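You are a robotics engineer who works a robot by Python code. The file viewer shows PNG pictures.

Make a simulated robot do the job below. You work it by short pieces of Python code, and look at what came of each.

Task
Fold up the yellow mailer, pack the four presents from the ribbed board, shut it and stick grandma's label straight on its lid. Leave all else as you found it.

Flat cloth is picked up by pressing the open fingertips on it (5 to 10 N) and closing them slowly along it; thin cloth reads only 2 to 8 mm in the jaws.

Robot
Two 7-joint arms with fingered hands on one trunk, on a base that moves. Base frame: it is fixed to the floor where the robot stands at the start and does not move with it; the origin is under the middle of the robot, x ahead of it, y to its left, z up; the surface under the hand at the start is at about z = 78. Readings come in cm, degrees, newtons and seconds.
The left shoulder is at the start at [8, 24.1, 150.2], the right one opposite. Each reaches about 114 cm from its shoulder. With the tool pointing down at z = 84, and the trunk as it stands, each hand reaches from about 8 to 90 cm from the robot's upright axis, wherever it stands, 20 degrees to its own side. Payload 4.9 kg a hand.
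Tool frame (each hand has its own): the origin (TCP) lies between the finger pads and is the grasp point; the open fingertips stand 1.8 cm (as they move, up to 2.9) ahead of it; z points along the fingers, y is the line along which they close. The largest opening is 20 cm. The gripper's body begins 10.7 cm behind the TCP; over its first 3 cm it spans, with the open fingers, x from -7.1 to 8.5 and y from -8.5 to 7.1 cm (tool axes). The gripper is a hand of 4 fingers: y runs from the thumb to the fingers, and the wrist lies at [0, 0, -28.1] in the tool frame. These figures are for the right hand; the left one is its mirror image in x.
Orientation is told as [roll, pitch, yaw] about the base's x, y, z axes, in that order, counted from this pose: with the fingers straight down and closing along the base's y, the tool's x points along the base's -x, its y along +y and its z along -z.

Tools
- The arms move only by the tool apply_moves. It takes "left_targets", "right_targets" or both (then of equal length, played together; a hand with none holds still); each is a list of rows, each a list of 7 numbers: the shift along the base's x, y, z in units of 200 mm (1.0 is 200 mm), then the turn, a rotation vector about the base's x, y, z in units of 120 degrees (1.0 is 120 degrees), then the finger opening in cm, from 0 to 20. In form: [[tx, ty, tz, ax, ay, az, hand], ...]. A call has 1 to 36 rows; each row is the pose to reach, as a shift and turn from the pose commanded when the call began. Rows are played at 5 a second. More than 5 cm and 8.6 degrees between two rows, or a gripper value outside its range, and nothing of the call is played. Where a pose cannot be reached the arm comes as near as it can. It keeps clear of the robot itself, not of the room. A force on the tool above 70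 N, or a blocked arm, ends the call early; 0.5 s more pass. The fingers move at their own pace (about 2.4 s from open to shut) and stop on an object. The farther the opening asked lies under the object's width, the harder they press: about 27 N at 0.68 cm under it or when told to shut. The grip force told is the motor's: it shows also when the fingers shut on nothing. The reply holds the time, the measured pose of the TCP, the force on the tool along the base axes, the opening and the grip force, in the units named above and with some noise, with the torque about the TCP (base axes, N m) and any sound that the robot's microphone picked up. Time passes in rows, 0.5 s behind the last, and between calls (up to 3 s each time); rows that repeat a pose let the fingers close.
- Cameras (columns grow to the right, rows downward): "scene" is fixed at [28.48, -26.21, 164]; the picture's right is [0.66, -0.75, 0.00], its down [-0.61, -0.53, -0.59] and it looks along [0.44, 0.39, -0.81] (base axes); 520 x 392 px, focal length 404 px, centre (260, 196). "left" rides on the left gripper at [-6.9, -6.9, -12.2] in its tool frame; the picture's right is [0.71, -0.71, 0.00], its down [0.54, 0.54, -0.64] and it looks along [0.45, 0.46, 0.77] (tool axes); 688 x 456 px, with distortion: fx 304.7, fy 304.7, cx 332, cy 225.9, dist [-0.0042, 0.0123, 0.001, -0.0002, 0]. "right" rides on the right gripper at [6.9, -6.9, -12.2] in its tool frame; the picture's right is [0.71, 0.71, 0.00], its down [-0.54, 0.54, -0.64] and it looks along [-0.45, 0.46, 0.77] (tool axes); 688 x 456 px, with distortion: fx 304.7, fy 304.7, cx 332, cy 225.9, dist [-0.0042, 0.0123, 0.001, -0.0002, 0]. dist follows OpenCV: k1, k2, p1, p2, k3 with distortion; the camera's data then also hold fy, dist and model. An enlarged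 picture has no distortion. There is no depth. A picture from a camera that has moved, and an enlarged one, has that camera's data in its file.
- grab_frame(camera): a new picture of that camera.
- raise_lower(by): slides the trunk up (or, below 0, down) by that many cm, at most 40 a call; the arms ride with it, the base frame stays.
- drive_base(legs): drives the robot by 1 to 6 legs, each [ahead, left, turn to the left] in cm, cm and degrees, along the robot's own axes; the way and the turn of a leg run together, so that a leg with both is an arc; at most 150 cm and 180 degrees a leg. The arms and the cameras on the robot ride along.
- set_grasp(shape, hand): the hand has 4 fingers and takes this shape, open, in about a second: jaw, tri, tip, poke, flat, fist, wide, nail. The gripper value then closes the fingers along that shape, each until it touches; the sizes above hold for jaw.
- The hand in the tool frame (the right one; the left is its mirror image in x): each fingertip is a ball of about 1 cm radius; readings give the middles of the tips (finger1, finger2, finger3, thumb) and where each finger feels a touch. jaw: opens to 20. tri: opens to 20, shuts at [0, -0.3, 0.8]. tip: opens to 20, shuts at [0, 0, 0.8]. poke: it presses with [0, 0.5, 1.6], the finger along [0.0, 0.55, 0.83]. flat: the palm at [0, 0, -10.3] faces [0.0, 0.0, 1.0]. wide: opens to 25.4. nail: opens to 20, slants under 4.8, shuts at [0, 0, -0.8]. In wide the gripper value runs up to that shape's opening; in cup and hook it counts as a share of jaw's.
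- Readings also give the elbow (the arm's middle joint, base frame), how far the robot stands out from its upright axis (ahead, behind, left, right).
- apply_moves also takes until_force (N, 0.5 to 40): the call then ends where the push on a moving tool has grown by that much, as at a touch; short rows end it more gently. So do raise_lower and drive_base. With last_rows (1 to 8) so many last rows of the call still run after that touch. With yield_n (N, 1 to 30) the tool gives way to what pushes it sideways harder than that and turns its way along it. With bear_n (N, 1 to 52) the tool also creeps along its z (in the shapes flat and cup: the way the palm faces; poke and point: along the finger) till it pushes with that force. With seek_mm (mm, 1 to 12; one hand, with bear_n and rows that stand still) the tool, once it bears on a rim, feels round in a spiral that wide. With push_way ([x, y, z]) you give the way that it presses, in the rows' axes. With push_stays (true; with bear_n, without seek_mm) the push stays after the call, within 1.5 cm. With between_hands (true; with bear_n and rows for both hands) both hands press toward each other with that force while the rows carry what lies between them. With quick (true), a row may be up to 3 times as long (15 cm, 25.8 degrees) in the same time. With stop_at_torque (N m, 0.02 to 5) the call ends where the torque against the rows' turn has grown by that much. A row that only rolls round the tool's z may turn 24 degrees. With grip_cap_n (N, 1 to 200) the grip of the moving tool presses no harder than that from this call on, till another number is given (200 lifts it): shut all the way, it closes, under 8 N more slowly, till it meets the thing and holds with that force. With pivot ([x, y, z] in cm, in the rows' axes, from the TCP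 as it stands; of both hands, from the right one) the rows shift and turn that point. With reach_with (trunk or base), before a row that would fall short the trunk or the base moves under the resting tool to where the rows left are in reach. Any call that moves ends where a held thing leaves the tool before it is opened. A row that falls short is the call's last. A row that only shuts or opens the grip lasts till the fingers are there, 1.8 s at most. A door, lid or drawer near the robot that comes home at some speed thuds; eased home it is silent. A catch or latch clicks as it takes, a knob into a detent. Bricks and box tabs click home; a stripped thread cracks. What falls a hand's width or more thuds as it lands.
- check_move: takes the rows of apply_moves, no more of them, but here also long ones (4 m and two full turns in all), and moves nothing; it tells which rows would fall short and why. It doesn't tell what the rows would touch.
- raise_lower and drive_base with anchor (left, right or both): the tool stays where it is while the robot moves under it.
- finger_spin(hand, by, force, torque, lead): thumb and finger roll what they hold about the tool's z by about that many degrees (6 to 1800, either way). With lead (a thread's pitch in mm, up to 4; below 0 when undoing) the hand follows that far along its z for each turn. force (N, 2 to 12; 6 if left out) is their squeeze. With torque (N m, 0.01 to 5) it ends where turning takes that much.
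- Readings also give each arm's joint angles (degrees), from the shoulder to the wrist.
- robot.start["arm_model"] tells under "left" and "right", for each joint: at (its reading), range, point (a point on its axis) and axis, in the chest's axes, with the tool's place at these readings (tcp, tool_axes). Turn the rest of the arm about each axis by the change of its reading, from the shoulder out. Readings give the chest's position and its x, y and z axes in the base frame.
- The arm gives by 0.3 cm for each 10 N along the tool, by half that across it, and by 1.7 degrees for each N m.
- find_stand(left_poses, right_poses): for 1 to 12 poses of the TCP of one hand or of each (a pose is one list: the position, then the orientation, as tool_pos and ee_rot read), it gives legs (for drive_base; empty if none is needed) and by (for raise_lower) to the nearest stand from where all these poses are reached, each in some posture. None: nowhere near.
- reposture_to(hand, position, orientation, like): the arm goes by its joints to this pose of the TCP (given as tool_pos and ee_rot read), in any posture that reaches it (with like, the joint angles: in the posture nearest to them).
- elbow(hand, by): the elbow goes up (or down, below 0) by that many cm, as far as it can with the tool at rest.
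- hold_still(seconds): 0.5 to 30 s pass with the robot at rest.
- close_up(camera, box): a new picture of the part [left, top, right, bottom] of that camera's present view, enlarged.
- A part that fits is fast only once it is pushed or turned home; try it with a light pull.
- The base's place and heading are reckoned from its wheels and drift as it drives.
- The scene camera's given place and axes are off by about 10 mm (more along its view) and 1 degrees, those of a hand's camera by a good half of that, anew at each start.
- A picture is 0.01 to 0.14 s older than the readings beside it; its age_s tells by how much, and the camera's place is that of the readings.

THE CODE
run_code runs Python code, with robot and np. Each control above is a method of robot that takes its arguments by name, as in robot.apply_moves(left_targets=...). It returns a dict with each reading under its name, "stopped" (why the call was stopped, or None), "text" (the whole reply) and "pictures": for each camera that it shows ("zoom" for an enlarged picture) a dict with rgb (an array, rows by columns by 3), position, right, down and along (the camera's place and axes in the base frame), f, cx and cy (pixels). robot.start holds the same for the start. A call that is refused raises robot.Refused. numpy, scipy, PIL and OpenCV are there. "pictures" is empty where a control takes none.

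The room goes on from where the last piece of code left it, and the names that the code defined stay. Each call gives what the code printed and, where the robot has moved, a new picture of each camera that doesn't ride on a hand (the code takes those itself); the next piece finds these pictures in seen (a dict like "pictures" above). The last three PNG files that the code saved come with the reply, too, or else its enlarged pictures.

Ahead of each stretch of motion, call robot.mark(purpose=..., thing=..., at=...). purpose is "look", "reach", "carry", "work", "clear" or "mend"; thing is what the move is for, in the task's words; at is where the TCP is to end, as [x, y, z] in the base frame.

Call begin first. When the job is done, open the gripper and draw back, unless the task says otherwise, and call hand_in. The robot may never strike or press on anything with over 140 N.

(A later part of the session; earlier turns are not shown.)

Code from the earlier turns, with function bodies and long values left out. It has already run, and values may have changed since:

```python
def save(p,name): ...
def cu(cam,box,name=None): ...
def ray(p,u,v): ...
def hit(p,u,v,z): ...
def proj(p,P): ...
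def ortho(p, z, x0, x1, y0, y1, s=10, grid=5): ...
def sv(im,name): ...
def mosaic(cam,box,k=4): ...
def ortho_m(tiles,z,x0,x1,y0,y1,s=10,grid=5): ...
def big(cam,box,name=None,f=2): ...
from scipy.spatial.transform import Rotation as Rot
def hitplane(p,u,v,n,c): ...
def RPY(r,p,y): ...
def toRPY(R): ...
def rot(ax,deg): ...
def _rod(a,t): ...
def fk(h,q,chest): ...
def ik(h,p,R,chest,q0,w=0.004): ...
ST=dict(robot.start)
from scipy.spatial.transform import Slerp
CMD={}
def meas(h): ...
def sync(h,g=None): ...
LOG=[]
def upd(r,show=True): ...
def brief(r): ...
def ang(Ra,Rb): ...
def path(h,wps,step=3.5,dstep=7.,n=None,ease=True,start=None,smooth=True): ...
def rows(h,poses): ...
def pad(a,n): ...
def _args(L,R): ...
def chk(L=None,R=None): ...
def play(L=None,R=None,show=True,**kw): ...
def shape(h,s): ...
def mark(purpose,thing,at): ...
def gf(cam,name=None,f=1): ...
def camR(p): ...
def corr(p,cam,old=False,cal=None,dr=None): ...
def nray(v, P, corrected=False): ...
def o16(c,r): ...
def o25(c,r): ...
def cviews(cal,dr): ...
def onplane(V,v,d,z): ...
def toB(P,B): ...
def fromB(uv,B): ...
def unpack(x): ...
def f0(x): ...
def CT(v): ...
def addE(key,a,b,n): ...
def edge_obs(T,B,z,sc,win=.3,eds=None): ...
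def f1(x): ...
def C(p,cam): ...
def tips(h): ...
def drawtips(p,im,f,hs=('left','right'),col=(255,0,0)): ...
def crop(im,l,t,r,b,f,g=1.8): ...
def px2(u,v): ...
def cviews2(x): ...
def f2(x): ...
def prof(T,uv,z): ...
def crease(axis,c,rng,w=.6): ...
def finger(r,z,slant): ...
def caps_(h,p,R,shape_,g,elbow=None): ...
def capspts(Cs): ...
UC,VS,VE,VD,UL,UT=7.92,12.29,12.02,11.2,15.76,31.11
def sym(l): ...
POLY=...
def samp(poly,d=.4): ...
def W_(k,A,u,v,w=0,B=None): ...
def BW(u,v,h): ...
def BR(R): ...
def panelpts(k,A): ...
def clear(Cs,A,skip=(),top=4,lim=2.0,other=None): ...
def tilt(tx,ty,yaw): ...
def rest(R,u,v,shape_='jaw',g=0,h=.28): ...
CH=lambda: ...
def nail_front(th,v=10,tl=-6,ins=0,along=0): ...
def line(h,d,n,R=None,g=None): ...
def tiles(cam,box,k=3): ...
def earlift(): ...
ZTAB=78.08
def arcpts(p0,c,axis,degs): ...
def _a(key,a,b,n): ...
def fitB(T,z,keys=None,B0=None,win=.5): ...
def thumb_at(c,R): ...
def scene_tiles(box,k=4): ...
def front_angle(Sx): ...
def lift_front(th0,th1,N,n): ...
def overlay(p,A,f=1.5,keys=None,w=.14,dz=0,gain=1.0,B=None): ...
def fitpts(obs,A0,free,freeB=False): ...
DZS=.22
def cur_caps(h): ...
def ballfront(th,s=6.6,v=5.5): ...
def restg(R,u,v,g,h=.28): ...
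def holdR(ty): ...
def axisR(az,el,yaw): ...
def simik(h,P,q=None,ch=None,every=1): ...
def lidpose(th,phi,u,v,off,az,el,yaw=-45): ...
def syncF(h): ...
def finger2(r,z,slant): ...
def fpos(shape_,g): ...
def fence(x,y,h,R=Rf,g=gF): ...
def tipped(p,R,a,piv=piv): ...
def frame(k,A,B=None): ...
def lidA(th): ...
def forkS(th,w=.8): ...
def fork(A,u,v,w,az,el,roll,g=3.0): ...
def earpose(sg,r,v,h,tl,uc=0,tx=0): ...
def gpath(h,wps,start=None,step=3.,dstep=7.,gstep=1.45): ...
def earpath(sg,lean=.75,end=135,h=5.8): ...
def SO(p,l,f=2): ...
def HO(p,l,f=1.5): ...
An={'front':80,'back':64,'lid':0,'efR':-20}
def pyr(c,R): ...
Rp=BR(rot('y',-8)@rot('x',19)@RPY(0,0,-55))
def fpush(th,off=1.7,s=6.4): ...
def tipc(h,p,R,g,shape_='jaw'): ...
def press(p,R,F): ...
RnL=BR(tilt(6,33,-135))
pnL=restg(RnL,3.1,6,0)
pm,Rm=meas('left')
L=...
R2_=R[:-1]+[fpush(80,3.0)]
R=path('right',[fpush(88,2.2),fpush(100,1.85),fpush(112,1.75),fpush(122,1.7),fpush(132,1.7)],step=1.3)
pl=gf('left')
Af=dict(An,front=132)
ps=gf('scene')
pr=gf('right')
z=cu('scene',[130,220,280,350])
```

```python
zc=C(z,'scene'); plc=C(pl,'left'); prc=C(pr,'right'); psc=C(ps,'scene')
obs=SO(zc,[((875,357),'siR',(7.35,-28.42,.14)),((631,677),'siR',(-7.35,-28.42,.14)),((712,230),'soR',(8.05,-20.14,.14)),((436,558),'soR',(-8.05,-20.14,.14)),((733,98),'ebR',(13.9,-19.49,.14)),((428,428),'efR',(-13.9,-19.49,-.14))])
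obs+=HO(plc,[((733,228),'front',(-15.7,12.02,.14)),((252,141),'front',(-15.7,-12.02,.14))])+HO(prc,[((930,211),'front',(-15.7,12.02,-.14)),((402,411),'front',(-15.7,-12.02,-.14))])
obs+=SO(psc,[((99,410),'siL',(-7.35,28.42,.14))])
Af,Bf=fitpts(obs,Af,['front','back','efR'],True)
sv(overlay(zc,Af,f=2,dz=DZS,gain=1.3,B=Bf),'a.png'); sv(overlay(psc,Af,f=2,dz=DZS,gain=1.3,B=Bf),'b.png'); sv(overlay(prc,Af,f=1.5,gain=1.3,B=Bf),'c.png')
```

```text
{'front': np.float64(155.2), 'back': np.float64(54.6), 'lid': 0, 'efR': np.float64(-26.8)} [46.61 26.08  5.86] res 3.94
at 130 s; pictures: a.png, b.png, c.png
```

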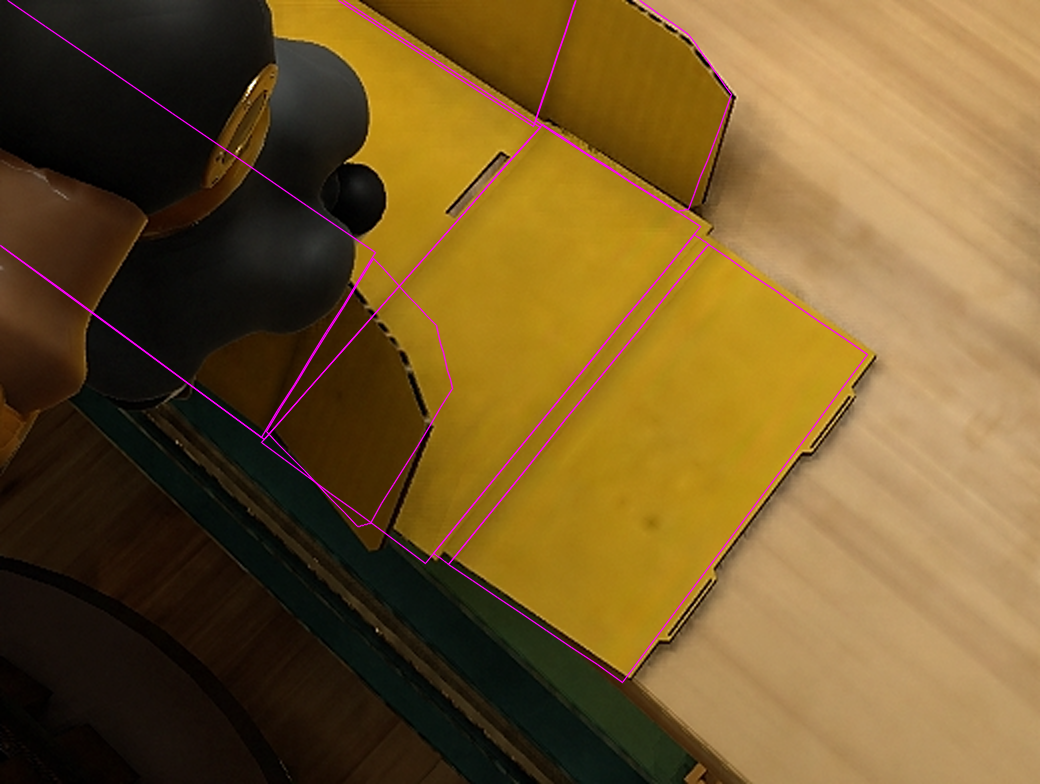

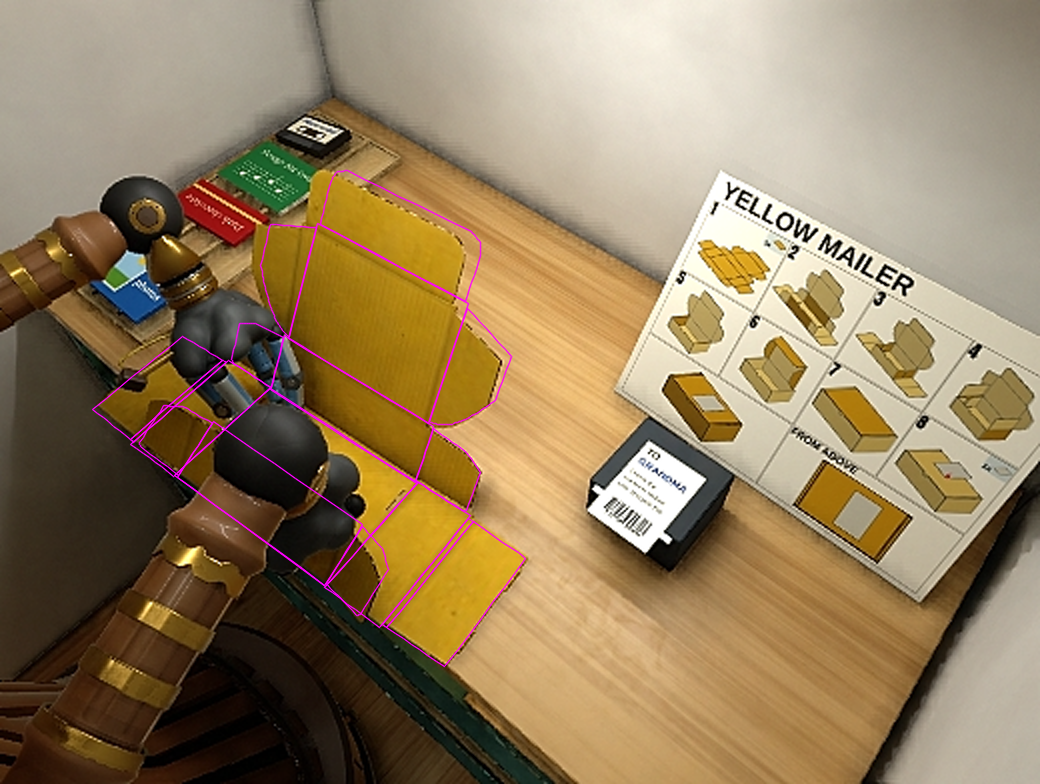

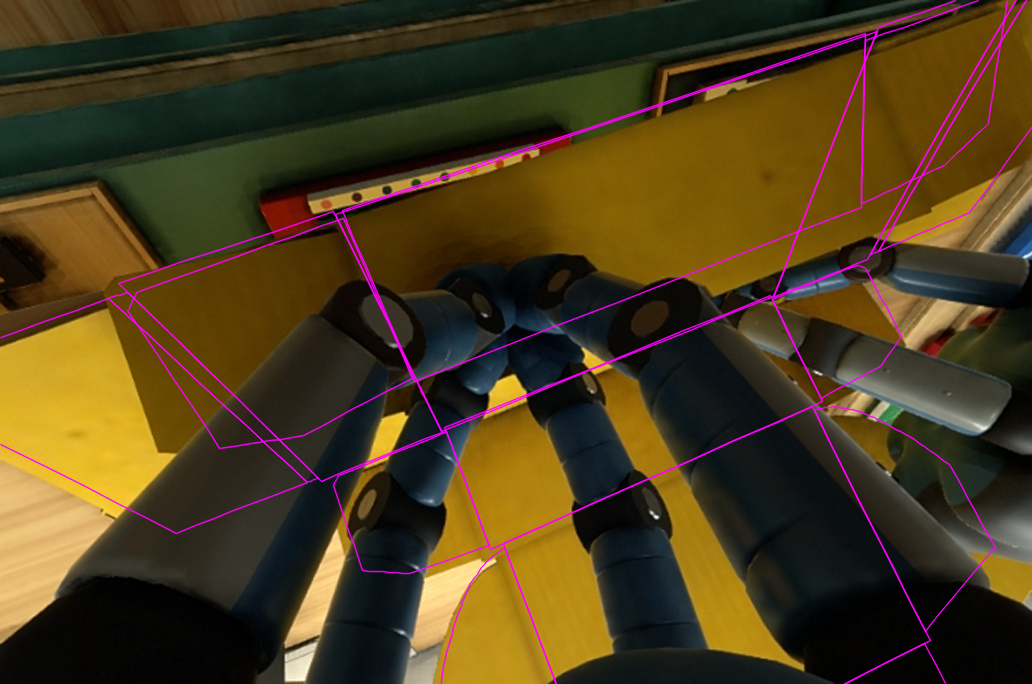

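```python
obs=SO(zc,[((875,357),'siR',(7.35,-28.42,.14)),((631,677),'siR',(-7.35,-28.42,.14)),((712,230),'soR',(8.05,-20.14,.14)),((436,558),'soR',(-8.05,-20.14,.14)),((428,428),'efR',(-13.9,-19.49,-.14))])
obs+=HO(plc,[((733,228),'front',(-15.7,12.02,.14))])+HO(prc,[((930,211),'front',(-15.7,12.02,-.14)),((402,411),'front',(-15.7,-12.02,-.14))])
obs+=SO(psc,[((99,410),'siL',(-7.35,28.42,.14)),((300,226),'lid',(31.11,11.2,.14)),((457,308),'lid',(31.11,-11.2,.14))])
Af,Bf=fitpts(obs,dict(An,front=130),['front','back','efR'],True)
sv(overlay(zc,Af,f=2,dz=DZS,gain=1.3,B=Bf),'a.png'); sv(overlay(psc,Af,f=2,dz=DZS,gain=1.3,B=Bf),'b.png'); sv(overlay(prc,Af,f=1.5,gain=1.3,B=Bf),'c.png')
```

```text
{'front': np.float64(131.8), 'back': np.float64(63.1), 'lid': 0, 'efR': np.float64(-19.4)} [47.02 25.76  5.53] res 0.51
at 130 s; pictures: a.png, b.png, c.png
```

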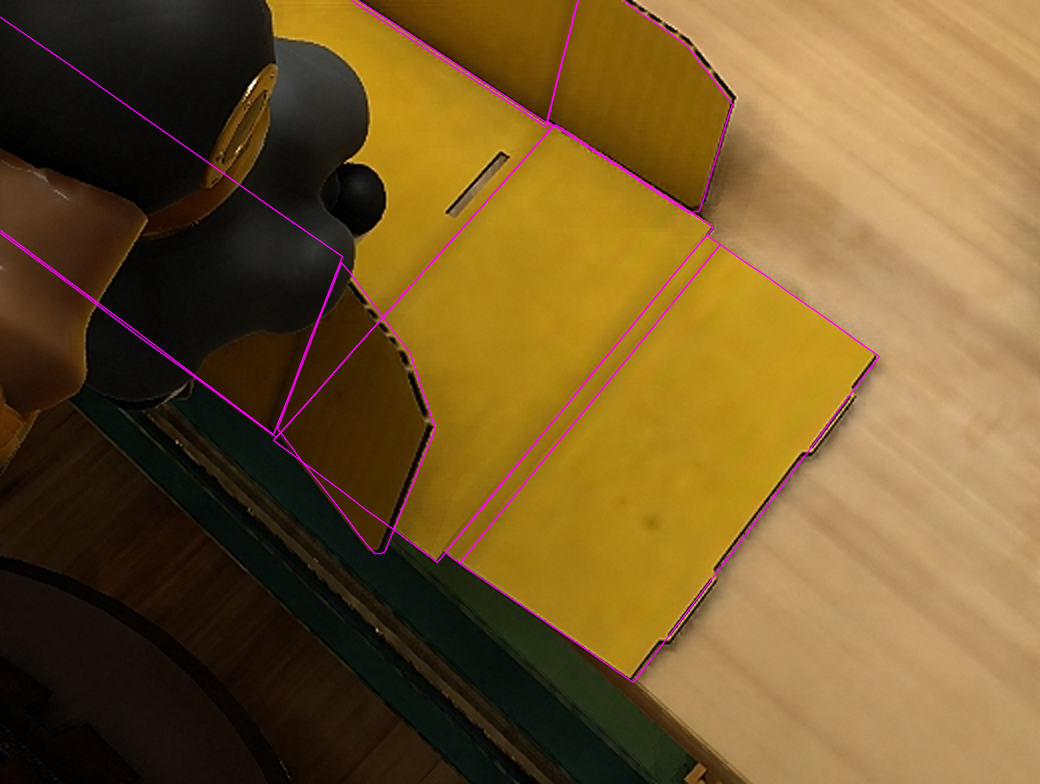

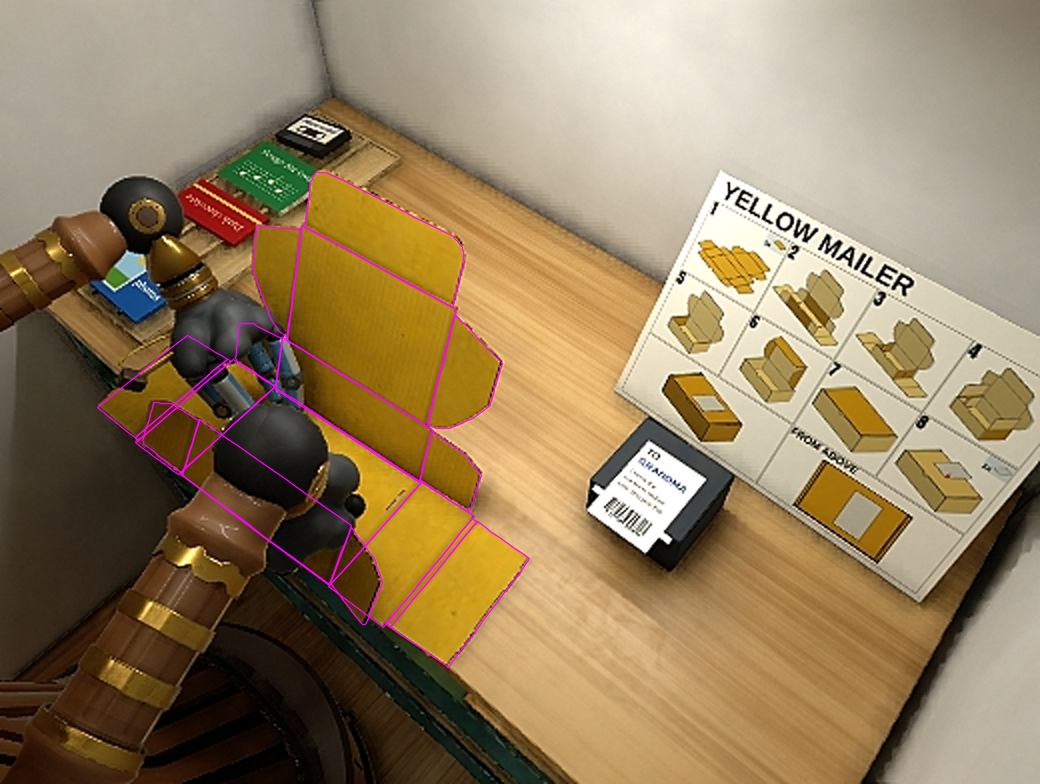

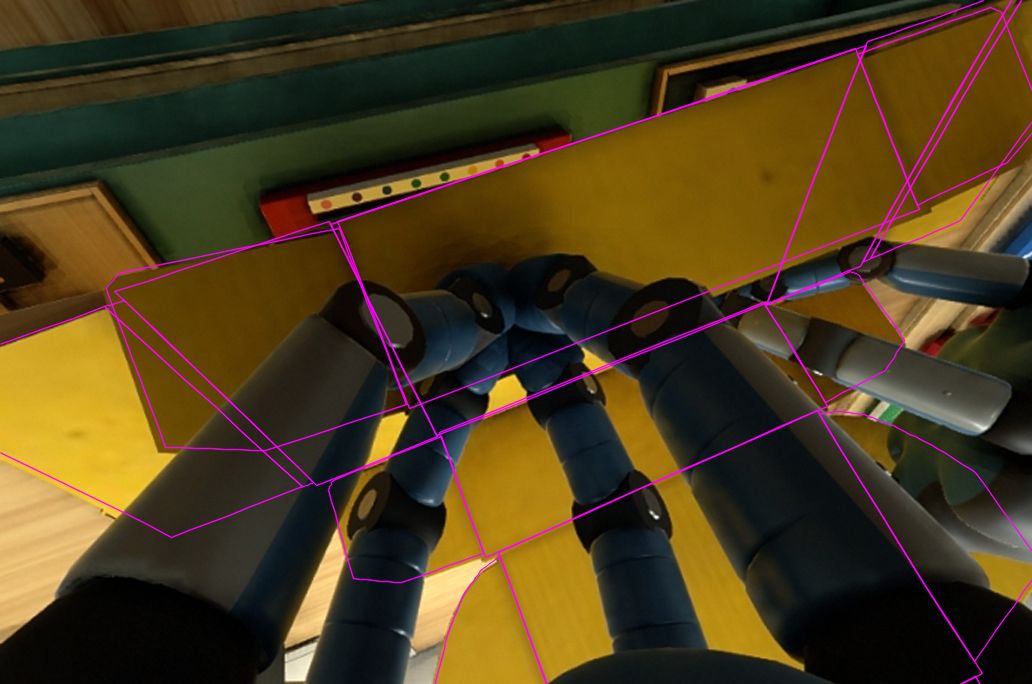

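```python
BL=Bf.copy(); An={'front':90,'back':63,'lid':0,'efR':-19}
Mv=np.diag([1,-1,1.]); Mx=np.diag([-1,1,1.])
def forkR(A,u=21.5,v=-10.4,w=0,el=19,k=0,g=3.0,az=0):
    phi=np.radians(A['back']+A.get('lid',0)); n=np.array([-np.sin(phi),0,np.cos(phi)])
    e=np.radians(el); z=np.array([np.sin(np.radians(az))*np.cos(e),np.cos(np.radians(az))*np.cos(e),-np.sin(e)])
    c=n-(n@z)*z; c/=np.linalg.norm(c)          # camera side (x-y)/sqrt2 along inner normal
    d=np.cross(z,c)                            # (x+y)/sqrt2
    Rr=np.stack([(c+d)/2**.5,(d-c)/2**.5,z],1)@rot('z',90*k+1e-9); Rr=BR(Rr)
    return W_('lid',A,u,v,w)-Rr@np.array([0,0,.83]),Rr,g
EXTRA=[('disp',[63,79,-13.5,-1,78,86])]
def clearbox(Cs,b):
    P,Rr,N=capspts(Cs); lo=np.array(b[0::2]);hi=np.array(b[1::2]); d=np.linalg.norm(np.maximum(0,np.maximum(lo-P,P-hi)),axis=1)-Rr; i=d.argmin(); return round(float(d[i]),1),N[i]
for k in (0,1,-1):
    print('k',k)
    S=[forkR({'back':63},v=-22,k=k),forkR({'back':63},k=k)]+[forkR({'back':b,'lid':8},w=.75,k=k) for b in (80,100,115,128)]
    P=path('right',S); o=simik('right',P,every=6)
    for s,b in zip(S,(63,63,80,100,115,128)):
        Cs=caps_('right',s[0],s[1],'jaw',3); print(np.round(toRPY(s[1])),clear(Cs,dict(An,back=b,lid=0 if b==63 else 8),top=5),clearbox(Cs,EXTRA[0][1]))
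```

```text
k 0
   0 [45.3 14.9 85.7] [-20 -23  15 123  29 -93 -29] 0.0 [  2.  -1. 107.]
   6 [60.1  5.1 89.7] [  36    8  -13   88   52 -115  -39] 0.0 [ 23.  -1. 107.]
   12 [62.5 14.8 90.6] [  32   11  -17   75   71 -108  -31] 0.0 [ 26.  -1. 107.]
   18 [54.2 15.2 91.8] [  36    0  -15   90   68 -114  -63] 0.0 [ 18.   3. 105.]
   24 [47.4 14.6 88.9] [   9   -8   14   93   68 -115  -99] 0.0 [ 12.   4. 105.]
   25 [46.5 14.5 88.1] [   9   -9   14   93   68 -115 -105] 0.0 [ 12.   4. 105.]
[ 44.  63. -37.] [] (-0.9, 'p2')
[ 44.  63. -37.] [(0.6, 'd0', 'lid'), (0.6, 'd1', 'lid'), (0.6, 'd2', 'dR'), (0.6, 'd2', 'lid'), (0.6, 'd3', 'dR')] (3.3, 'k2')
[ 63.  44. -14.] [(-0.1, 'd1', 'lid'), (-0.1, 'd2', 'dR'), (-0.1, 'd2', 'lid'), (0.3, 'd1', 'dR'), (0.8, 'm1', 'dR')] (5.5, 'k2')
[69. 26. -4.] [(-0.2, 'd1', 'lid'), (-0.2, 'd2', 'lid'), (-0.1, 'd2', 'dR'), (0.5, 'd1', 'dR'), (1.1, 'm1', 'dR')] (7.5, 'k2')
[71. 13.  1.] [(-0.2, 'd1', 'lid'), (-0.2, 'd2', 'lid'), (-0.0, 'd2', 'dR'), (0.6, 'd1', 'dR'), (1.2, 'm1', 'dR')] (9.1, 'k2')
[71.  1.  5.] [(-0.2, 'd1', 'lid'), (-0.2, 'd2', 'lid'), (0.1, 'd2', 'dR'), (0.6, 'd1', 'dR'), (1.3, 'd0', 'lid')] (10.4, 'k2')
k 1
   0 [43.9 16.4 85.4] [-21 -24  11 125  24 -93 -23] 0.0 [  1.  -1. 108.]
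   6 [52.8  9.3 87.6] [ -23   -4   33  107   33 -115  -13] 0.0 [ 16.   3. 105.]
   12 [59.7  5.4 89.5] [-107  -30  100   84   77 -100   25] 0.0 [ 25. -16. 112.]
   18 [63.1  4.4 90.6] [-107  -39   90   70  108  -87   48] 1.0 [ 27. -21. 116.]
   24 [61.  15.9 90.9] [-104  -29   89   79  102  -82   55] 0.0 [ 24. -15. 111.]
   30 [52.5 15.1 91.5] [-80 -28  70  91  98 -85  23] 0.0 [ 15. -15. 110.]
   36 [46.5 14.5 88.1] [-68 -30  57  93  98 -83 -11] 0.0 [ 10. -16. 110.]
   36 [46.5 14.5 88.1] [-68 -30  57  93  98 -83 -11] 0.0 [ 10. -16. 110.]
[ -70.   18. -168.] [] (-0.9, 'p1')
[ -70.   18. -168.] [(0.6, 'd0', 'lid'), (0.6, 'd1', 'dR'), (0.6, 'd1', 'lid'), (0.6, 'd2', 'dR'), (0.6, 'd2', 'lid')] (3.3, 'k1')
[ -65.   40. -158.] [(-0.1, 'd0', 'lid'), (-0.1, 'd1', 'dR'), (-0.1, 'd1', 'lid'), (0.3, 'd0', 'dR'), (0.8, 'm0', 'dR')] (5.5, 'k1')
[ -54.   57. -143.] [(-0.2, 'd0', 'lid'), (-0.2, 'd1', 'lid'), (-0.1, 'd1', 'dR'), (0.5, 'd0', 'dR'), (1.1, 'm0', 'dR')] (7.5, 'k1')
[ -34.   67. -121.] [(-0.2, 'd0', 'lid'), (-0.2, 'd1', 'lid'), (-0.0, 'd1', 'dR'), (0.6, 'd0', 'dR'), (1.2, 'm0', 'dR')] (9.1, 'k1')
[ -2.  71. -86.] [(-0.2, 'd0', 'lid'), (-0.2, 'd1', 'lid'), (0.1, 'd1', 'dR'), (0.6, 'd0', 'dR'), (1.3, 'd2', 'dR')] (10.4, 'k1')
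k -1
   0 [44.4 15.9 85.5] [-22 -26  13 125  26 -88 -31] 0.0 [  0.  -2. 108.]
   6 [55.8  7.2 88.5] [ -18   -9   36  108   49 -100  -76] 0.0 [ 12.   1. 106.]
   12 [62.7  4.5 90.5] [  24   12    5   77   60 -115 -116] 0.0 [ 26.  -1. 107.]
   18 [61.5 15.9 90.7] [  32    9  -18   78   71 -108 -124] 0.0 [ 24.  -0. 107.]
   24 [52.6 15.1 91.6] [  19   -2    2   91   68 -115 -160] 0.0 [ 17.   4. 105.]
   30 [46.5 14.5 88.1] [ -67  -32   56  103   90  -81 -172] 6.8 [  9. -17. 111.]
   30 [46.5 14.5 88.1] [ -67  -32   56  103   90  -81 -172] 6.8 [  9. -17. 111.]
[ 70. -18.  12.] [] (-0.9, 'p3')
[ 70. -18.  12.] [(0.6, 'd0', 'dR'), (0.6, 'd0', 'lid'), (0.6, 'd1', 'lid'), (0.6, 'd2', 'lid'), (0.6, 'd3', 'dR')] (2.1, 'cam')
[ 65. -40.  22.] [(-0.1, 'd2', 'lid'), (-0.1, 'd3', 'dR'), (-0.1, 'd3', 'lid'), (0.3, 'd2', 'dR'), (0.8, 'm2', 'dR')] (3.4, 'cam')
[ 54. -57.  37.] [(-0.2, 'd2', 'lid'), (-0.2, 'd3', 'lid'), (-0.1, 'd3', 'dR'), (0.5, 'd2', 'dR'), (1.1, 'm2', 'dR')] (4.6, 'cam')
[ 34. -67.  59.] [(-0.2, 'd2', 'lid'), (-0.2, 'd3', 'lid'), (-0.0, 'd3', 'dR'), (0.6, 'd2', 'dR'), (1.2, 'm2', 'dR')] (5.4, 'cam')
[  2. -71.  94.] [(-0.2, 'd2', 'lid'), (-0.2, 'd3', 'lid'), (0.1, 'd3', 'dR'), (0.6, 'd2', 'dR'), (1.3, 'd0', 'dR')] (6.0, 'cam')
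at 130 s; pictures: none, as the robot has not moved
```

```python
for i in (36,39,40,43,44,45): print(i,LOG[i]['left_joint angles'],LOG[i]['left_elbow'],LOG[i]['chest position'])
def jbest(h,p,R,q0,ch=None):
    ch=CH() if ch is None else ch
    q,e=ik(h,p,R,ch,np.array(q0,float)); return q,e
q0=[-40,-20,40,100,60,-90,-30]
for b,l in ((63,0),(95,8),(128,8)):
  for el in (19,30,40):
    for az in (0,10,20):
        s=forkR({'back':b,'lid':l},el=el,az=az,w=0 if b==63 else .75)
        q,e=jbest('right',s[0],s[1],q0); Cs=caps_('right',s[0],s[1],'jaw',3)
        print(b,el,az,q.round(),round(e,1),clear(Cs,dict(An,back=b,lid=l),top=3),clearbox(Cs,EXTRA[0][1]))
```

```text
36 [1.4, 12.8, 13.7, 62.7, 64.1, -96.1, 18.3] [28.43, 54.34, 107.73] [7.18, 29.05, 150.16]
39 [1.4, -4.0, 12.0, 93.6, 71.4, -101.1, -36.2] [15.77, 53.76, 105.09] [6.82, 29.0, 150.22]
40 [1.9, 6.9, 12.3, 75.7, 67.8, -99.2, -7.7] [23.94, 54.46, 106.33] [6.85, 29.02, 150.22]
43 [0.1, -18.7, 13.2, 100.2, 73.7, -98.6, -102.4] [4.21, 54.09, 106.49] [6.86, 29.0, 150.18]
44 [1.7, -6.7, 11.8, 96.8, 72.2, -101.5, -47.7] [13.29, 53.9, 105.33] [6.91, 29.0, 150.18]
45 [2.6, -2.9, 11.0, 91.7, 71.0, -101.2, -1.3] [16.54, 54.14, 105.5] [7.02, 29.03, 150.28]
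63 19 0 [ -14.   11.   37.   76.   60. -115.  -34.] 0.0 [(0.6, 'd0', 'lid'), (0.6, 'd1', 'lid'), (0.6, 'd2', 'dR')] (3.3, 'k2')
63 19 10 [ -26.    5.   49.   84.   66. -106.  -30.] 0.0 [(0.3, 'p1', 'dR'), (0.5, 'd0', 'lid'), (0.5, 'd1', 'lid')] (3.2, 'k2')
63 19 20 [-32.  -4.  48.  91.  74. -91. -26.] 0.0 [(-0.6, 'p1', 'dR'), (0.1, 'm1', 'dR'), (0.1, 'm2', 'dR')] (3.9, 'k2')
63 30 0 [ -23.   10.   43.   86.   51. -114.  -32.] 0.0 [(0.5, 'd0', 'lid'), (0.5, 'd1', 'lid'), (0.5, 'd2', 'dR')] (5.9, 'k2')
63 30 10 [ -29.    3.   47.   92.   58. -104.  -28.] 0.0 [(-0.1, 'p1', 'dR'), (0.4, 'm1', 'dR'), (0.4, 'm2', 'dR')] (5.9, 'k2')
63 30 20 [-35.  -5.  47.  98.  64. -90. -24.] 0.0 [(-1.0, 'p1', 'dR'), (-0.2, 'm1', 'dR'), (-0.2, 'm2', 'dR')] (6.3, 'k2')
63 40 0 [ -26.    8.   42.   93.   44. -113.  -31.] 0.0 [(0.5, 'd0', 'lid'), (0.5, 'd1', 'lid'), (0.5, 'd2', 'dR')] (8.2, 'p2')
63 40 10 [ -32.    2.   46.   98.   49. -104.  -27.] 0.0 [(-0.1, 'p1', 'dR'), (0.2, 'm1', 'dR'), (0.2, 'm2', 'dR')] (8.1, 'p2')
63 40 20 [-36.  -5.  46. 104.  53. -92. -23.] 0.0 [(-0.8, 'p1', 'dR'), (-0.4, 'm1', 'dR'), (-0.4, 'm2', 'dR')] (8.1, 'p2')
95 19 0 [ -32.   -2.   51.   91.   71. -113.  -66.] 0.0 [(-0.2, 'd1', 'lid'), (-0.2, 'd2', 'lid'), (-0.1, 'd2', 'dR')] (7.0, 'k2')
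95 19 10 [-35. -12.  48.  97.  79. -97. -64.] 0.0 [(-0.2, 'd1', 'lid'), (-0.2, 'd2', 'dR'), (-0.2, 'd2', 'lid')] (8.2, 'k2')
95 19 20 [-31. -19.  40. 102.  83. -83. -65.] 0.0 [(-0.2, 'd1', 'lid'), (-0.2, 'd2', 'dR'), (-0.2, 'd2', 'lid')] (9.7, 'p2')
95 30 0 [ -36.   -5.   51.   99.   64. -110.  -61.] 0.0 [(-0.2, 'd1', 'lid'), (-0.2, 'd2', 'dR'), (-0.2, 'd2', 'lid')] (9.4, 'k2')
95 30 10 [-39. -14.  48. 105.  70. -95. -58.] 0.0 [(-0.2, 'd1', 'lid'), (-0.2, 'd2', 'dR'), (-0.2, 'd2', 'lid')] (10.3, 'p2')
95 30 20 [-36. -21.  41. 110.  72. -82. -58.] 0.0 [(-0.2, 'd1', 'lid'), (-0.2, 'd2', 'dR'), (-0.1, 'd2', 'lid')] (10.9, 'p2')
95 40 0 [ -40.   -7.   50.  106.   57. -109.  -55.] 0.0 [(-0.2, 'd1', 'lid'), (-0.2, 'd2', 'dR'), (-0.2, 'd2', 'lid')] (11.2, 'p2')
95 40 10 [-42. -15.  48. 111.  61. -96. -52.] 0.0 [(-0.2, 'd1', 'lid'), (-0.1, 'd2', 'dR'), (-0.1, 'd2', 'lid')] (11.5, 'p2')
95 40 20 [-40. -21.  42. 115.  62. -84. -50.] 0.0 [(-0.2, 'd1', 'lid'), (-0.2, 'd2', 'dR'), (-0.0, 'd2', 'lid')] (11.8, 'p2')
128 19 0 [ -39.  -15.   49.   93.   80. -103. -102.] 0.0 [(-0.2, 'd1', 'lid'), (-0.2, 'd2', 'lid'), (0.1, 'd2', 'dR')] (10.4, 'k2')
128 19 10 [ -33.  -21.   41.   97.   85.  -91. -101.] 0.0 [(-0.2, 'd1', 'lid'), (-0.2, 'd2', 'lid'), (-0.1, 'd2', 'dR')] (12.2, 'k2')
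128 19 20 [ -26.  -27.   34.  102.   87.  -80. -102.] 0.0 [(-0.2, 'd1', 'lid'), (-0.2, 'd2', 'dR'), (-0.2, 'd2', 'lid')] (13.9, 'p2')
128 30 0 [-43. -19.  48. 102.  74. -97. -92.] 0.0 [(-0.3, 'd1', 'lid'), (-0.3, 'd2', 'lid'), (-0.0, 'd2', 'dR')] (12.0, 'k2')
128 30 10 [-38. -25.  41. 106.  76. -86. -91.] 0.0 [(-0.2, 'd1', 'lid'), (-0.2, 'd2', 'lid'), (-0.1, 'd2', 'dR')] (13.5, 'k2')
128 30 20 [-32. -30.  35. 110.  77. -75. -91.] 0.0 [(-0.2, 'd1', 'lid'), (-0.2, 'd2', 'dR'), (-0.2, 'd2', 'lid')] (14.6, 'p2')
128 40 0 [-48. -22.  48. 109.  66. -94. -82.] 0.0 [(-0.4, 'd1', 'lid'), (-0.3, 'd2', 'lid'), (-0.2, 'd2', 'dR')] (13.6, 'k2')
128 40 10 [-43. -27.  41. 113.  67. -84. -80.] 0.0 [(-0.3, 'd1', 'lid'), (-0.3, 'd2', 'lid'), (-0.2, 'd2', 'dR')] (14.6, 'p2')
128 40 20 [-39. -32.  36. 117.  66. -73. -78.] 0.0 [(-0.2, 'd1', 'lid'), (-0.2, 'd2', 'dR'), (-0.2, 'd2', 'lid')] (15.1, 'p2')
at 130 s; pictures: none, as the robot has not moved
```

```python
def sweepchk(h,P,A,skip=(),other=None,shape_='jaw',lim=1.5,boxes=True):
    for i,(p,Rr,g) in enumerate(P):
        Cs=caps_(h,p,Rr,shape_,g); Ai=A[i] if isinstance(A,list) else A
        oth=None if other is None else caps_('left' if h=='right' else 'right',*other[min(i,len(other)-1)][:2],'jaw',other[min(i,len(other)-1)][2])
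        c=clear(Cs,Ai,skip=skip,top=3,lim=lim,other=oth); b=clearbox(Cs,EXTRA[0][1])
        print('  ',i,np.round(p,1),np.round(toRPY(Rr)),round(float(g),1),c,b if b[0]<4 else '')
def fpush2(th,off,s=6.4): return pyr(W_('front',{'front':th},-UC-s,-7.9,-off),Rp)
print(CMD['right'][0],fpush2(132,1.7)[0])
F0=forkR({'back':63},u=23.5,v=-21,el=32,az=3,g=5.0); F1=forkR({'back':63},el=30,az=3,g=3.6,w=.3)
mid=(BW(-9,-17,13.5),Slerp([0,1],Rot.from_matrix([Rp,F0[1]]))(.25).as_matrix(),1.5)
mid2=(BW(6,-22.5,14.5),Slerp([0,1],Rot.from_matrix([Rp,F0[1]]))(.8).as_matrix(),5)
Ra=path('right',[fpush2(120,1.8),fpush2(105,2.0),fpush2(92,2.6,7.2)],n=5,ease=False)
Rb=path('right',[(fpush2(90,2.6,10.5)[0],Rp,0),mid,mid2,F0],start=Ra[-1],step=3.5,dstep=7.5)
R=Ra+Rb
RhL=BR(tilt(0,42,-135)); gL=6.; phL=restg(RhL,2.4,25.2,gL); phL[2]+=79.42-tipc('left',phL,RhL,gL)[:,2].min()
pm,Rm=meas('left')
Lb=[(pm+[0,0,.6],Rm,0)]; Lb+=gpath('left',[(pm+[-.8,3,1.6],Rm,1.2),(phL+[0,-4,1.8],RhL,gL),(phL+[0,0,.9],RhL,gL)],start=Lb[0],step=2.6)+[(phL+[0,0,.3],RhL,gL)]
L=[tuple(CMD['left'])]*6+Lb
print(len(L),len(R))
sweepchk('right',R,[dict(An,front=f) for f in (122,112,104,96)]+[An]*40,other=L)
sweepchk('left',L[6:],An)
o=simik('right',R,every=3)
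chk(L,R)
```

```text
[42.24842109 17.97109235 84.95760775] [42.80535572 17.12609272 84.95760775]
16 18
   0 [41.6 17.1 85.4] [ 18.  11. -48.] 0.0 [(0.0, 'd2', 'front'), (0.1, 'd1', 'front'), (0.9, 'm2', 'front')] 
   1 [40.7 16.9 85.6] [ 18.  11. -48.] 0.0 [(-0.2, 'd1', 'front'), (-0.2, 'd2', 'front'), (0.4, 'm2', 'front')] 
   2 [39.6 16.8 85.8] [ 18.  11. -48.] 0.0 [(-0.1, 'd1', 'front'), (0.1, 'd2', 'front'), (0.3, 'm2', 'front')] 
   3 [38.5 16.7 86. ] [ 18.  11. -48.] 0.0 [(-0.0, 'd1', 'front'), (0.1, 'd2', 'front'), (0.3, 'm2', 'front')] 
   4 [37.5 16.6 86.4] [ 18.  11. -48.] 0.0 [(0.2, 'd1', 'front'), (0.4, 'd2', 'front'), (0.7, 'm2', 'front')] 
   5 [37.2 16.6 89. ] [ 18.  11. -48.] 0.0 [] 
   6 [37.3 16.  90.1] [ 18.  12. -48.] 0.3 [] 
   7 [37.9 13.2 90.8] [ 19.  15. -49.] 0.7 [] 
   8 [38.9  9.5 91.3] [ 20.  19. -49.] 1.2 [] 
   9 [40.3  7.5 91.7] [ 21.  22. -49.] 1.8 [] 
   10 [42.8  6.2 92. ] [ 23.  27. -50.] 2.5 [] 
   11 [46.3  5.1 92.3] [ 24.  32. -50.] 3.3 [] 
   12 [50.1  4.4 92.5] [ 26.  37. -50.] 4.0 [] 
   13 [53.7  4.  92.6] [ 28.  41. -50.] 4.7 [] 
   14 [56.6  4.  92.6] [ 29.  45. -50.] 5.0 [] 
   15 [59.2  4.3 92.6] [ 30.  47. -49.] 5.0 [] (3.1, 'p2')
   16 [61.7  4.9 92.6] [ 31.  49. -49.] 5.0 [] (2.7, 'p2')
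   17 [64.   5.6 92.6] [ 32.  51. -49.] 5.0 [(1.4, 'd0', 'dR')] (2.4, 'p2')
   0 [49.9 32.  81. ] [  21.  -26. -136.] 0.0 [(0.4, 'd2', 'floor'), (0.5, 'd3', 'floor'), (0.7, 'd2', 'table')] 
   1 [49.3 34.1 81.8] [  21.  -26. -136.] 0.8 [(1.0, 'd2', 'floor'), (1.2, 'd3', 'floor'), (1.3, 'd2', 'table')] 
   2 [48.8 36.2 82.3] [  23.  -27. -137.] 1.8 [(1.4, 'd2', 'floor'), (1.5, 'p2', 'ebL')] 
   3 [48.2 38.4 82.8] [  25.  -27. -137.] 2.8 [] 
   4 [47.7 40.6 83.3] [  27.  -27. -137.] 3.8 [] 
   5 [47.3 42.9 83.6] [  30.  -28. -137.] 4.8 [] 
   6 [47.1 45.1 83.8] [  32.  -28. -138.] 5.8 [] 
   7 [47.1 47.3 83.6] [  32.  -28. -138.] 6.0 [] 
   8 [47.1 49.6 82.9] [  32.  -28. -138.] 6.0 [(0.9, 'd2', 'siL'), (0.9, 'd3', 'siL'), (1.2, 'd2', 'table')] 
   9 [47.1 49.6 82.3] [  32.  -28. -138.] 6.0 [(0.3, 'd2', 'siL'), (0.3, 'd3', 'siL'), (0.6, 'd2', 'table')] 
   0 [41.6 17.1 85.4] [-22 -28   9 128  21 -88 -24] 0.0 [ -2.  -3. 109.]
   3 [38.5 16.7 86. ] [-22 -33   8 131  21 -87 -24] 0.0 [ -5.  -4. 110.]
   6 [37.3 16.  90.1] [-21 -34  10 137  24 -92 -23] 0.0 [ -5.  -4. 111.]
   9 [40.3  7.5 91.7] [ -16  -27   27  130   44 -103  -34] 0.0 [ -2.  -2. 109.]
   12 [50.1  4.4 92.5] [ -31  -10   54  111   54 -115  -34] 0.0 [ 12.  -1. 106.]
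   15 [59.2  4.3 92.6] [ -93  -19  103   92   73 -103  -26] 0.0 [ 19. -11. 108.]
   17 [64.   5.6 92.6] [-106  -25  109   83   81  -96  -25] 0.0 [ 24. -14. 110.]
check: every row is in reach
left fingertips at the last pose, as now bent (base frame): [[46.6, 48.2, 81.8], [47.9, 48.5, 81.8], [47.9, 49.4, 81.0], [46.6, 49.3, 81.1]]
right fingertips at the last pose, as now bent (base frame): [[63.5, 6.7, 92.5], [64.7, 6.4, 92.0], [64.3, 5.8, 90.9], [63.1, 6.0, 91.4]]
at 130 s; pictures: scene
```

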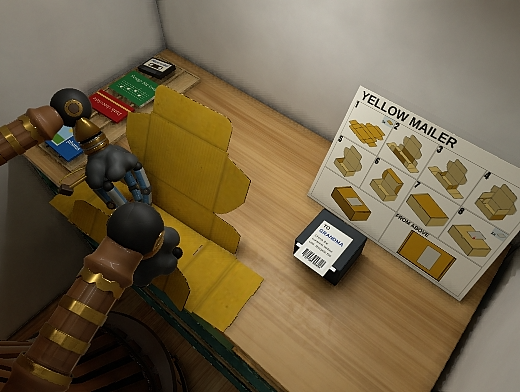

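```python
for dz in (8,12,16):
  for el,az in ((30,3),(36,5)):
    print('dz',dz,el,az)
    ch=CH()+[0,0,dz]
    F0=forkR({'back':63},u=23.5,v=-21,el=el+2,az=az,g=5.0); F1=forkR({'back':63},el=el,az=az,g=4,w=.4)
    st=(Ra[-1][0]+[0,0,dz],Rp,0)
    mid2=(BW(4,-20,max(15,st[0][2]-ZTAB-1)),Slerp([0,1],Rot.from_matrix([Rp,F0[1]]))(.55).as_matrix(),4)
    P=path('right',[mid2,F0,F1]+[forkR({'back':b,'lid':8},w=.95,el=el,az=a,g=3.6) for b,a in ((80,6),(100,8),(115,10),(128,10))],start=st)
    q,e=ik('right',st[0],Rp,ch,np.array(ST['right_joint angles']))
    o=simik('right',P,q=q,ch=ch,every=5)
```

```text
dz 8 30 3
   0 [39.2 14.6 94.2] [-20 -32  12 130  27 -89 -27] 0.0 [ -4.  -3. 118.]
   5 [49.9  6.9 93.6] [ -16  -12   31  109   43 -105  -41] 0.0 [  9.   1. 114.]
   10 [63.9  6.1 92.4] [  -4   16   38   70   40 -115  -49] 0.0 [ 30.   3. 116.]
   15 [58.3 15.7 91.9] [ -17    2   35   84   57 -103  -52] 0.0 [ 20.   4. 114.]
   20 [50.6 14.9 91.1] [-19 -12  32  94  65 -96 -81] 0.0 [ 10.   1. 114.]
   24 [46.3 14.5 88.1] [ -19  -17   31   93   68  -91 -104] 0.0 [  6.  -1. 114.]
dz 8 36 5
   0 [39.2 14.7 94.2] [-21 -32  12 130  26 -88 -27] 0.0 [ -4.  -3. 118.]
   5 [49.5  7.  93.6] [ -16  -14   30  112   41 -102  -39] 0.0 [  8.   1. 114.]
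   10 [64.   5.8 92.6] [  -7   13   38   77   39 -112  -47] 0.0 [ 28.   4. 116.]
   15 [58.7 15.8 91.8] [ -18    0   33   88   52 -101  -49] 0.0 [ 19.   4. 114.]
   20 [50.7 15.  91.2] [-19 -13  31  98  60 -95 -76] 0.0 [  9.   0. 114.]
   24 [46.3 14.6 88.2] [-20 -19  29  98  63 -89 -98] 0.0 [  5.  -1. 115.]
dz 12 30 3
   0 [39.3 14.7 98.3] [-20 -32  12 130  27 -89 -27] 0.0 [ -4.  -3. 122.]
   5 [49.6  7.1 97.7] [ -16  -13   31  110   43 -104  -40] 0.0 [  9.   1. 118.]
   10 [63.9  5.6 92.7] [  -2   18   38   64   36 -111  -54] 0.0 [ 31.   3. 121.]
   15 [59.5 15.8 91.5] [ -16    5   36   74   52 -101  -54] 0.0 [ 23.   4. 118.]
   20 [51.7 15.  91.5] [-18  -8  33  86  62 -95 -81] 0.0 [ 12.   2. 117.]
   25 [46.3 14.5 88.1] [ -19  -15   31   86   67  -89 -109] 0.0 [  7.  -0. 118.]
   25 [46.3 14.5 88.1] [ -19  -15   31   86   67  -89 -109] 0.0 [  7.  -0. 118.]
dz 12 36 5
   0 [39.3 14.6 98.3] [-21 -32  12 130  26 -89 -27] 0.0 [ -4.  -3. 122.]
   5 [49.8  7.  97.7] [ -16  -14   30  112   41 -103  -40] 0.0 [  8.   1. 118.]
   10 [64.   5.6 92.6] [  -5   14   38   70   36 -108  -52] 0.0 [ 29.   3. 120.]
   15 [58.9 15.8 91.8] [-17   2  33  81  51 -98 -53] 0.0 [ 20.   4. 118.]
   20 [50.7 15.  91.2] [-19 -12  30  92  59 -92 -80] 0.0 [ 10.   1. 118.]
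   24 [46.3 14.6 88.2] [ -20  -17   29   91   62  -86 -103] 0.0 [  6.  -1. 118.]
dz 16 30 3
   0 [ 39.5  14.6 102.3] [-20 -32  12 130  27 -89 -27] 0.0 [ -4.  -3. 126.]
   5 [ 50.1   6.9 101.7] [ -15  -12   31  109   43 -105  -41] 0.0 [ 10.   1. 122.]
   10 [63.7  5.6 93.3] [   0   18   37   58   34 -107  -59] 0.0 [ 32.   2. 125.]
   15 [59.9 15.9 91.4] [-14   9  36  64  49 -98 -59] 0.0 [ 25.   5. 123.]
   20 [51.9 15.1 91.6] [-17  -6  33  78  60 -94 -86] 0.0 [ 14.   2. 121.]
   25 [46.3 14.5 88.1] [ -18  -13   32   78   65  -88 -115] 0.0 [  9.   1. 122.]
   25 [46.3 14.5 88.1] [ -18  -13   32   78   65  -88 -115] 0.0 [  9.   1. 122.]
dz 16 36 5
   0 [ 39.4  14.7 102.3] [-21 -32  12 130  26 -89 -27] 0.0 [ -4.  -3. 126.]
   5 [ 49.8   7.  101.7] [ -16  -14   30  112   41 -103  -40] 0.0 [  8.   1. 122.]
   10 [63.3  5.7 93.7] [  -5   14   37   68   35 -104  -55] 0.0 [ 28.   3. 124.]
   15 [60.3 16.  91.3] [-16   6  34  70  47 -95 -54] 0.0 [ 23.   5. 122.]
   20 [52.1 15.1 91.7] [-19  -8  31  83  56 -91 -80] 0.0 [ 13.   2. 121.]
   25 [46.3 14.6 88.2] [ -20  -15   30   84   61  -84 -108] 0.0 [  8.  -0. 122.]
   25 [46.3 14.6 88.2] [ -20  -15   30   84   61  -84 -108] 0.0 [  8.  -0. 122.]
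at 130 s; pictures: none, as the robot has not moved
```

```python
mark('clear','front wall of the yellow mailer',Ra[-1][0]+[0,0,10])
Ra=path('right',[fpush2(120,1.8),fpush2(105,2.0),fpush2(92,2.6,7.2),fpush2(90,3.2,7.6)],n=6,ease=False)
r=play(None,Ra)
r=upd(robot.raise_lower(by=10)); sync('left'); sync('right')
ps=C(gf('scene'),'scene'); sv(overlay(ps,An,f=2,dz=DZS),'a.png')
pl=C(gf('left'),'left'); sv(overlay(pl,An,f=1.5),'b.png')
pr=C(gf('right'),'right'); sv(overlay(pr,An,f=1.5),'c.png')
print(CMD['left'][2],CMD['right'][2],CH())
```

```text
t 131.2 stopped: None | right joints allow a turn about the tool's z of: [80.0, -220.0]
   L [49.88, 31.97, 80.42] [21.4, -26.4, -136.5] F [-0.3, 1.7, 18.2] op 0.0 gf 26.9 q [-7, -11, -2, 104, 33, -91, -32] el [10, 54, 105]
   R [36.75, 16.21, 86.32] [17.3, 10.6, -48.2] F [-0.5, 0.1, 0.2] op 0.04 gf 26.9 q [-21, -36, 8, 133, 21, -86, -24] el [-6, -4, 112]
t 132.9 stopped: None | 
   L [49.75, 32.01, 89.7] [21.0, -26.3, -136.4] F [0.5, -0.5, -0.8] op 0.0 gf 26.9 q [-7, -11, -2, 104, 33, -90, -32] el [10, 54, 115]
   R [36.74, 16.43, 96.21] [17.3, 10.7, -48.2] F [0.1, 0.7, 1.0] op 0.04 gf 27.0 q [-21, -36, 8, 133, 21, -85, -24] el [-6, -4, 122]
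0 0.0 [  7.05  28.84 160.24]
at 133 s; pictures: scene, a.png, b.png, c.png
```

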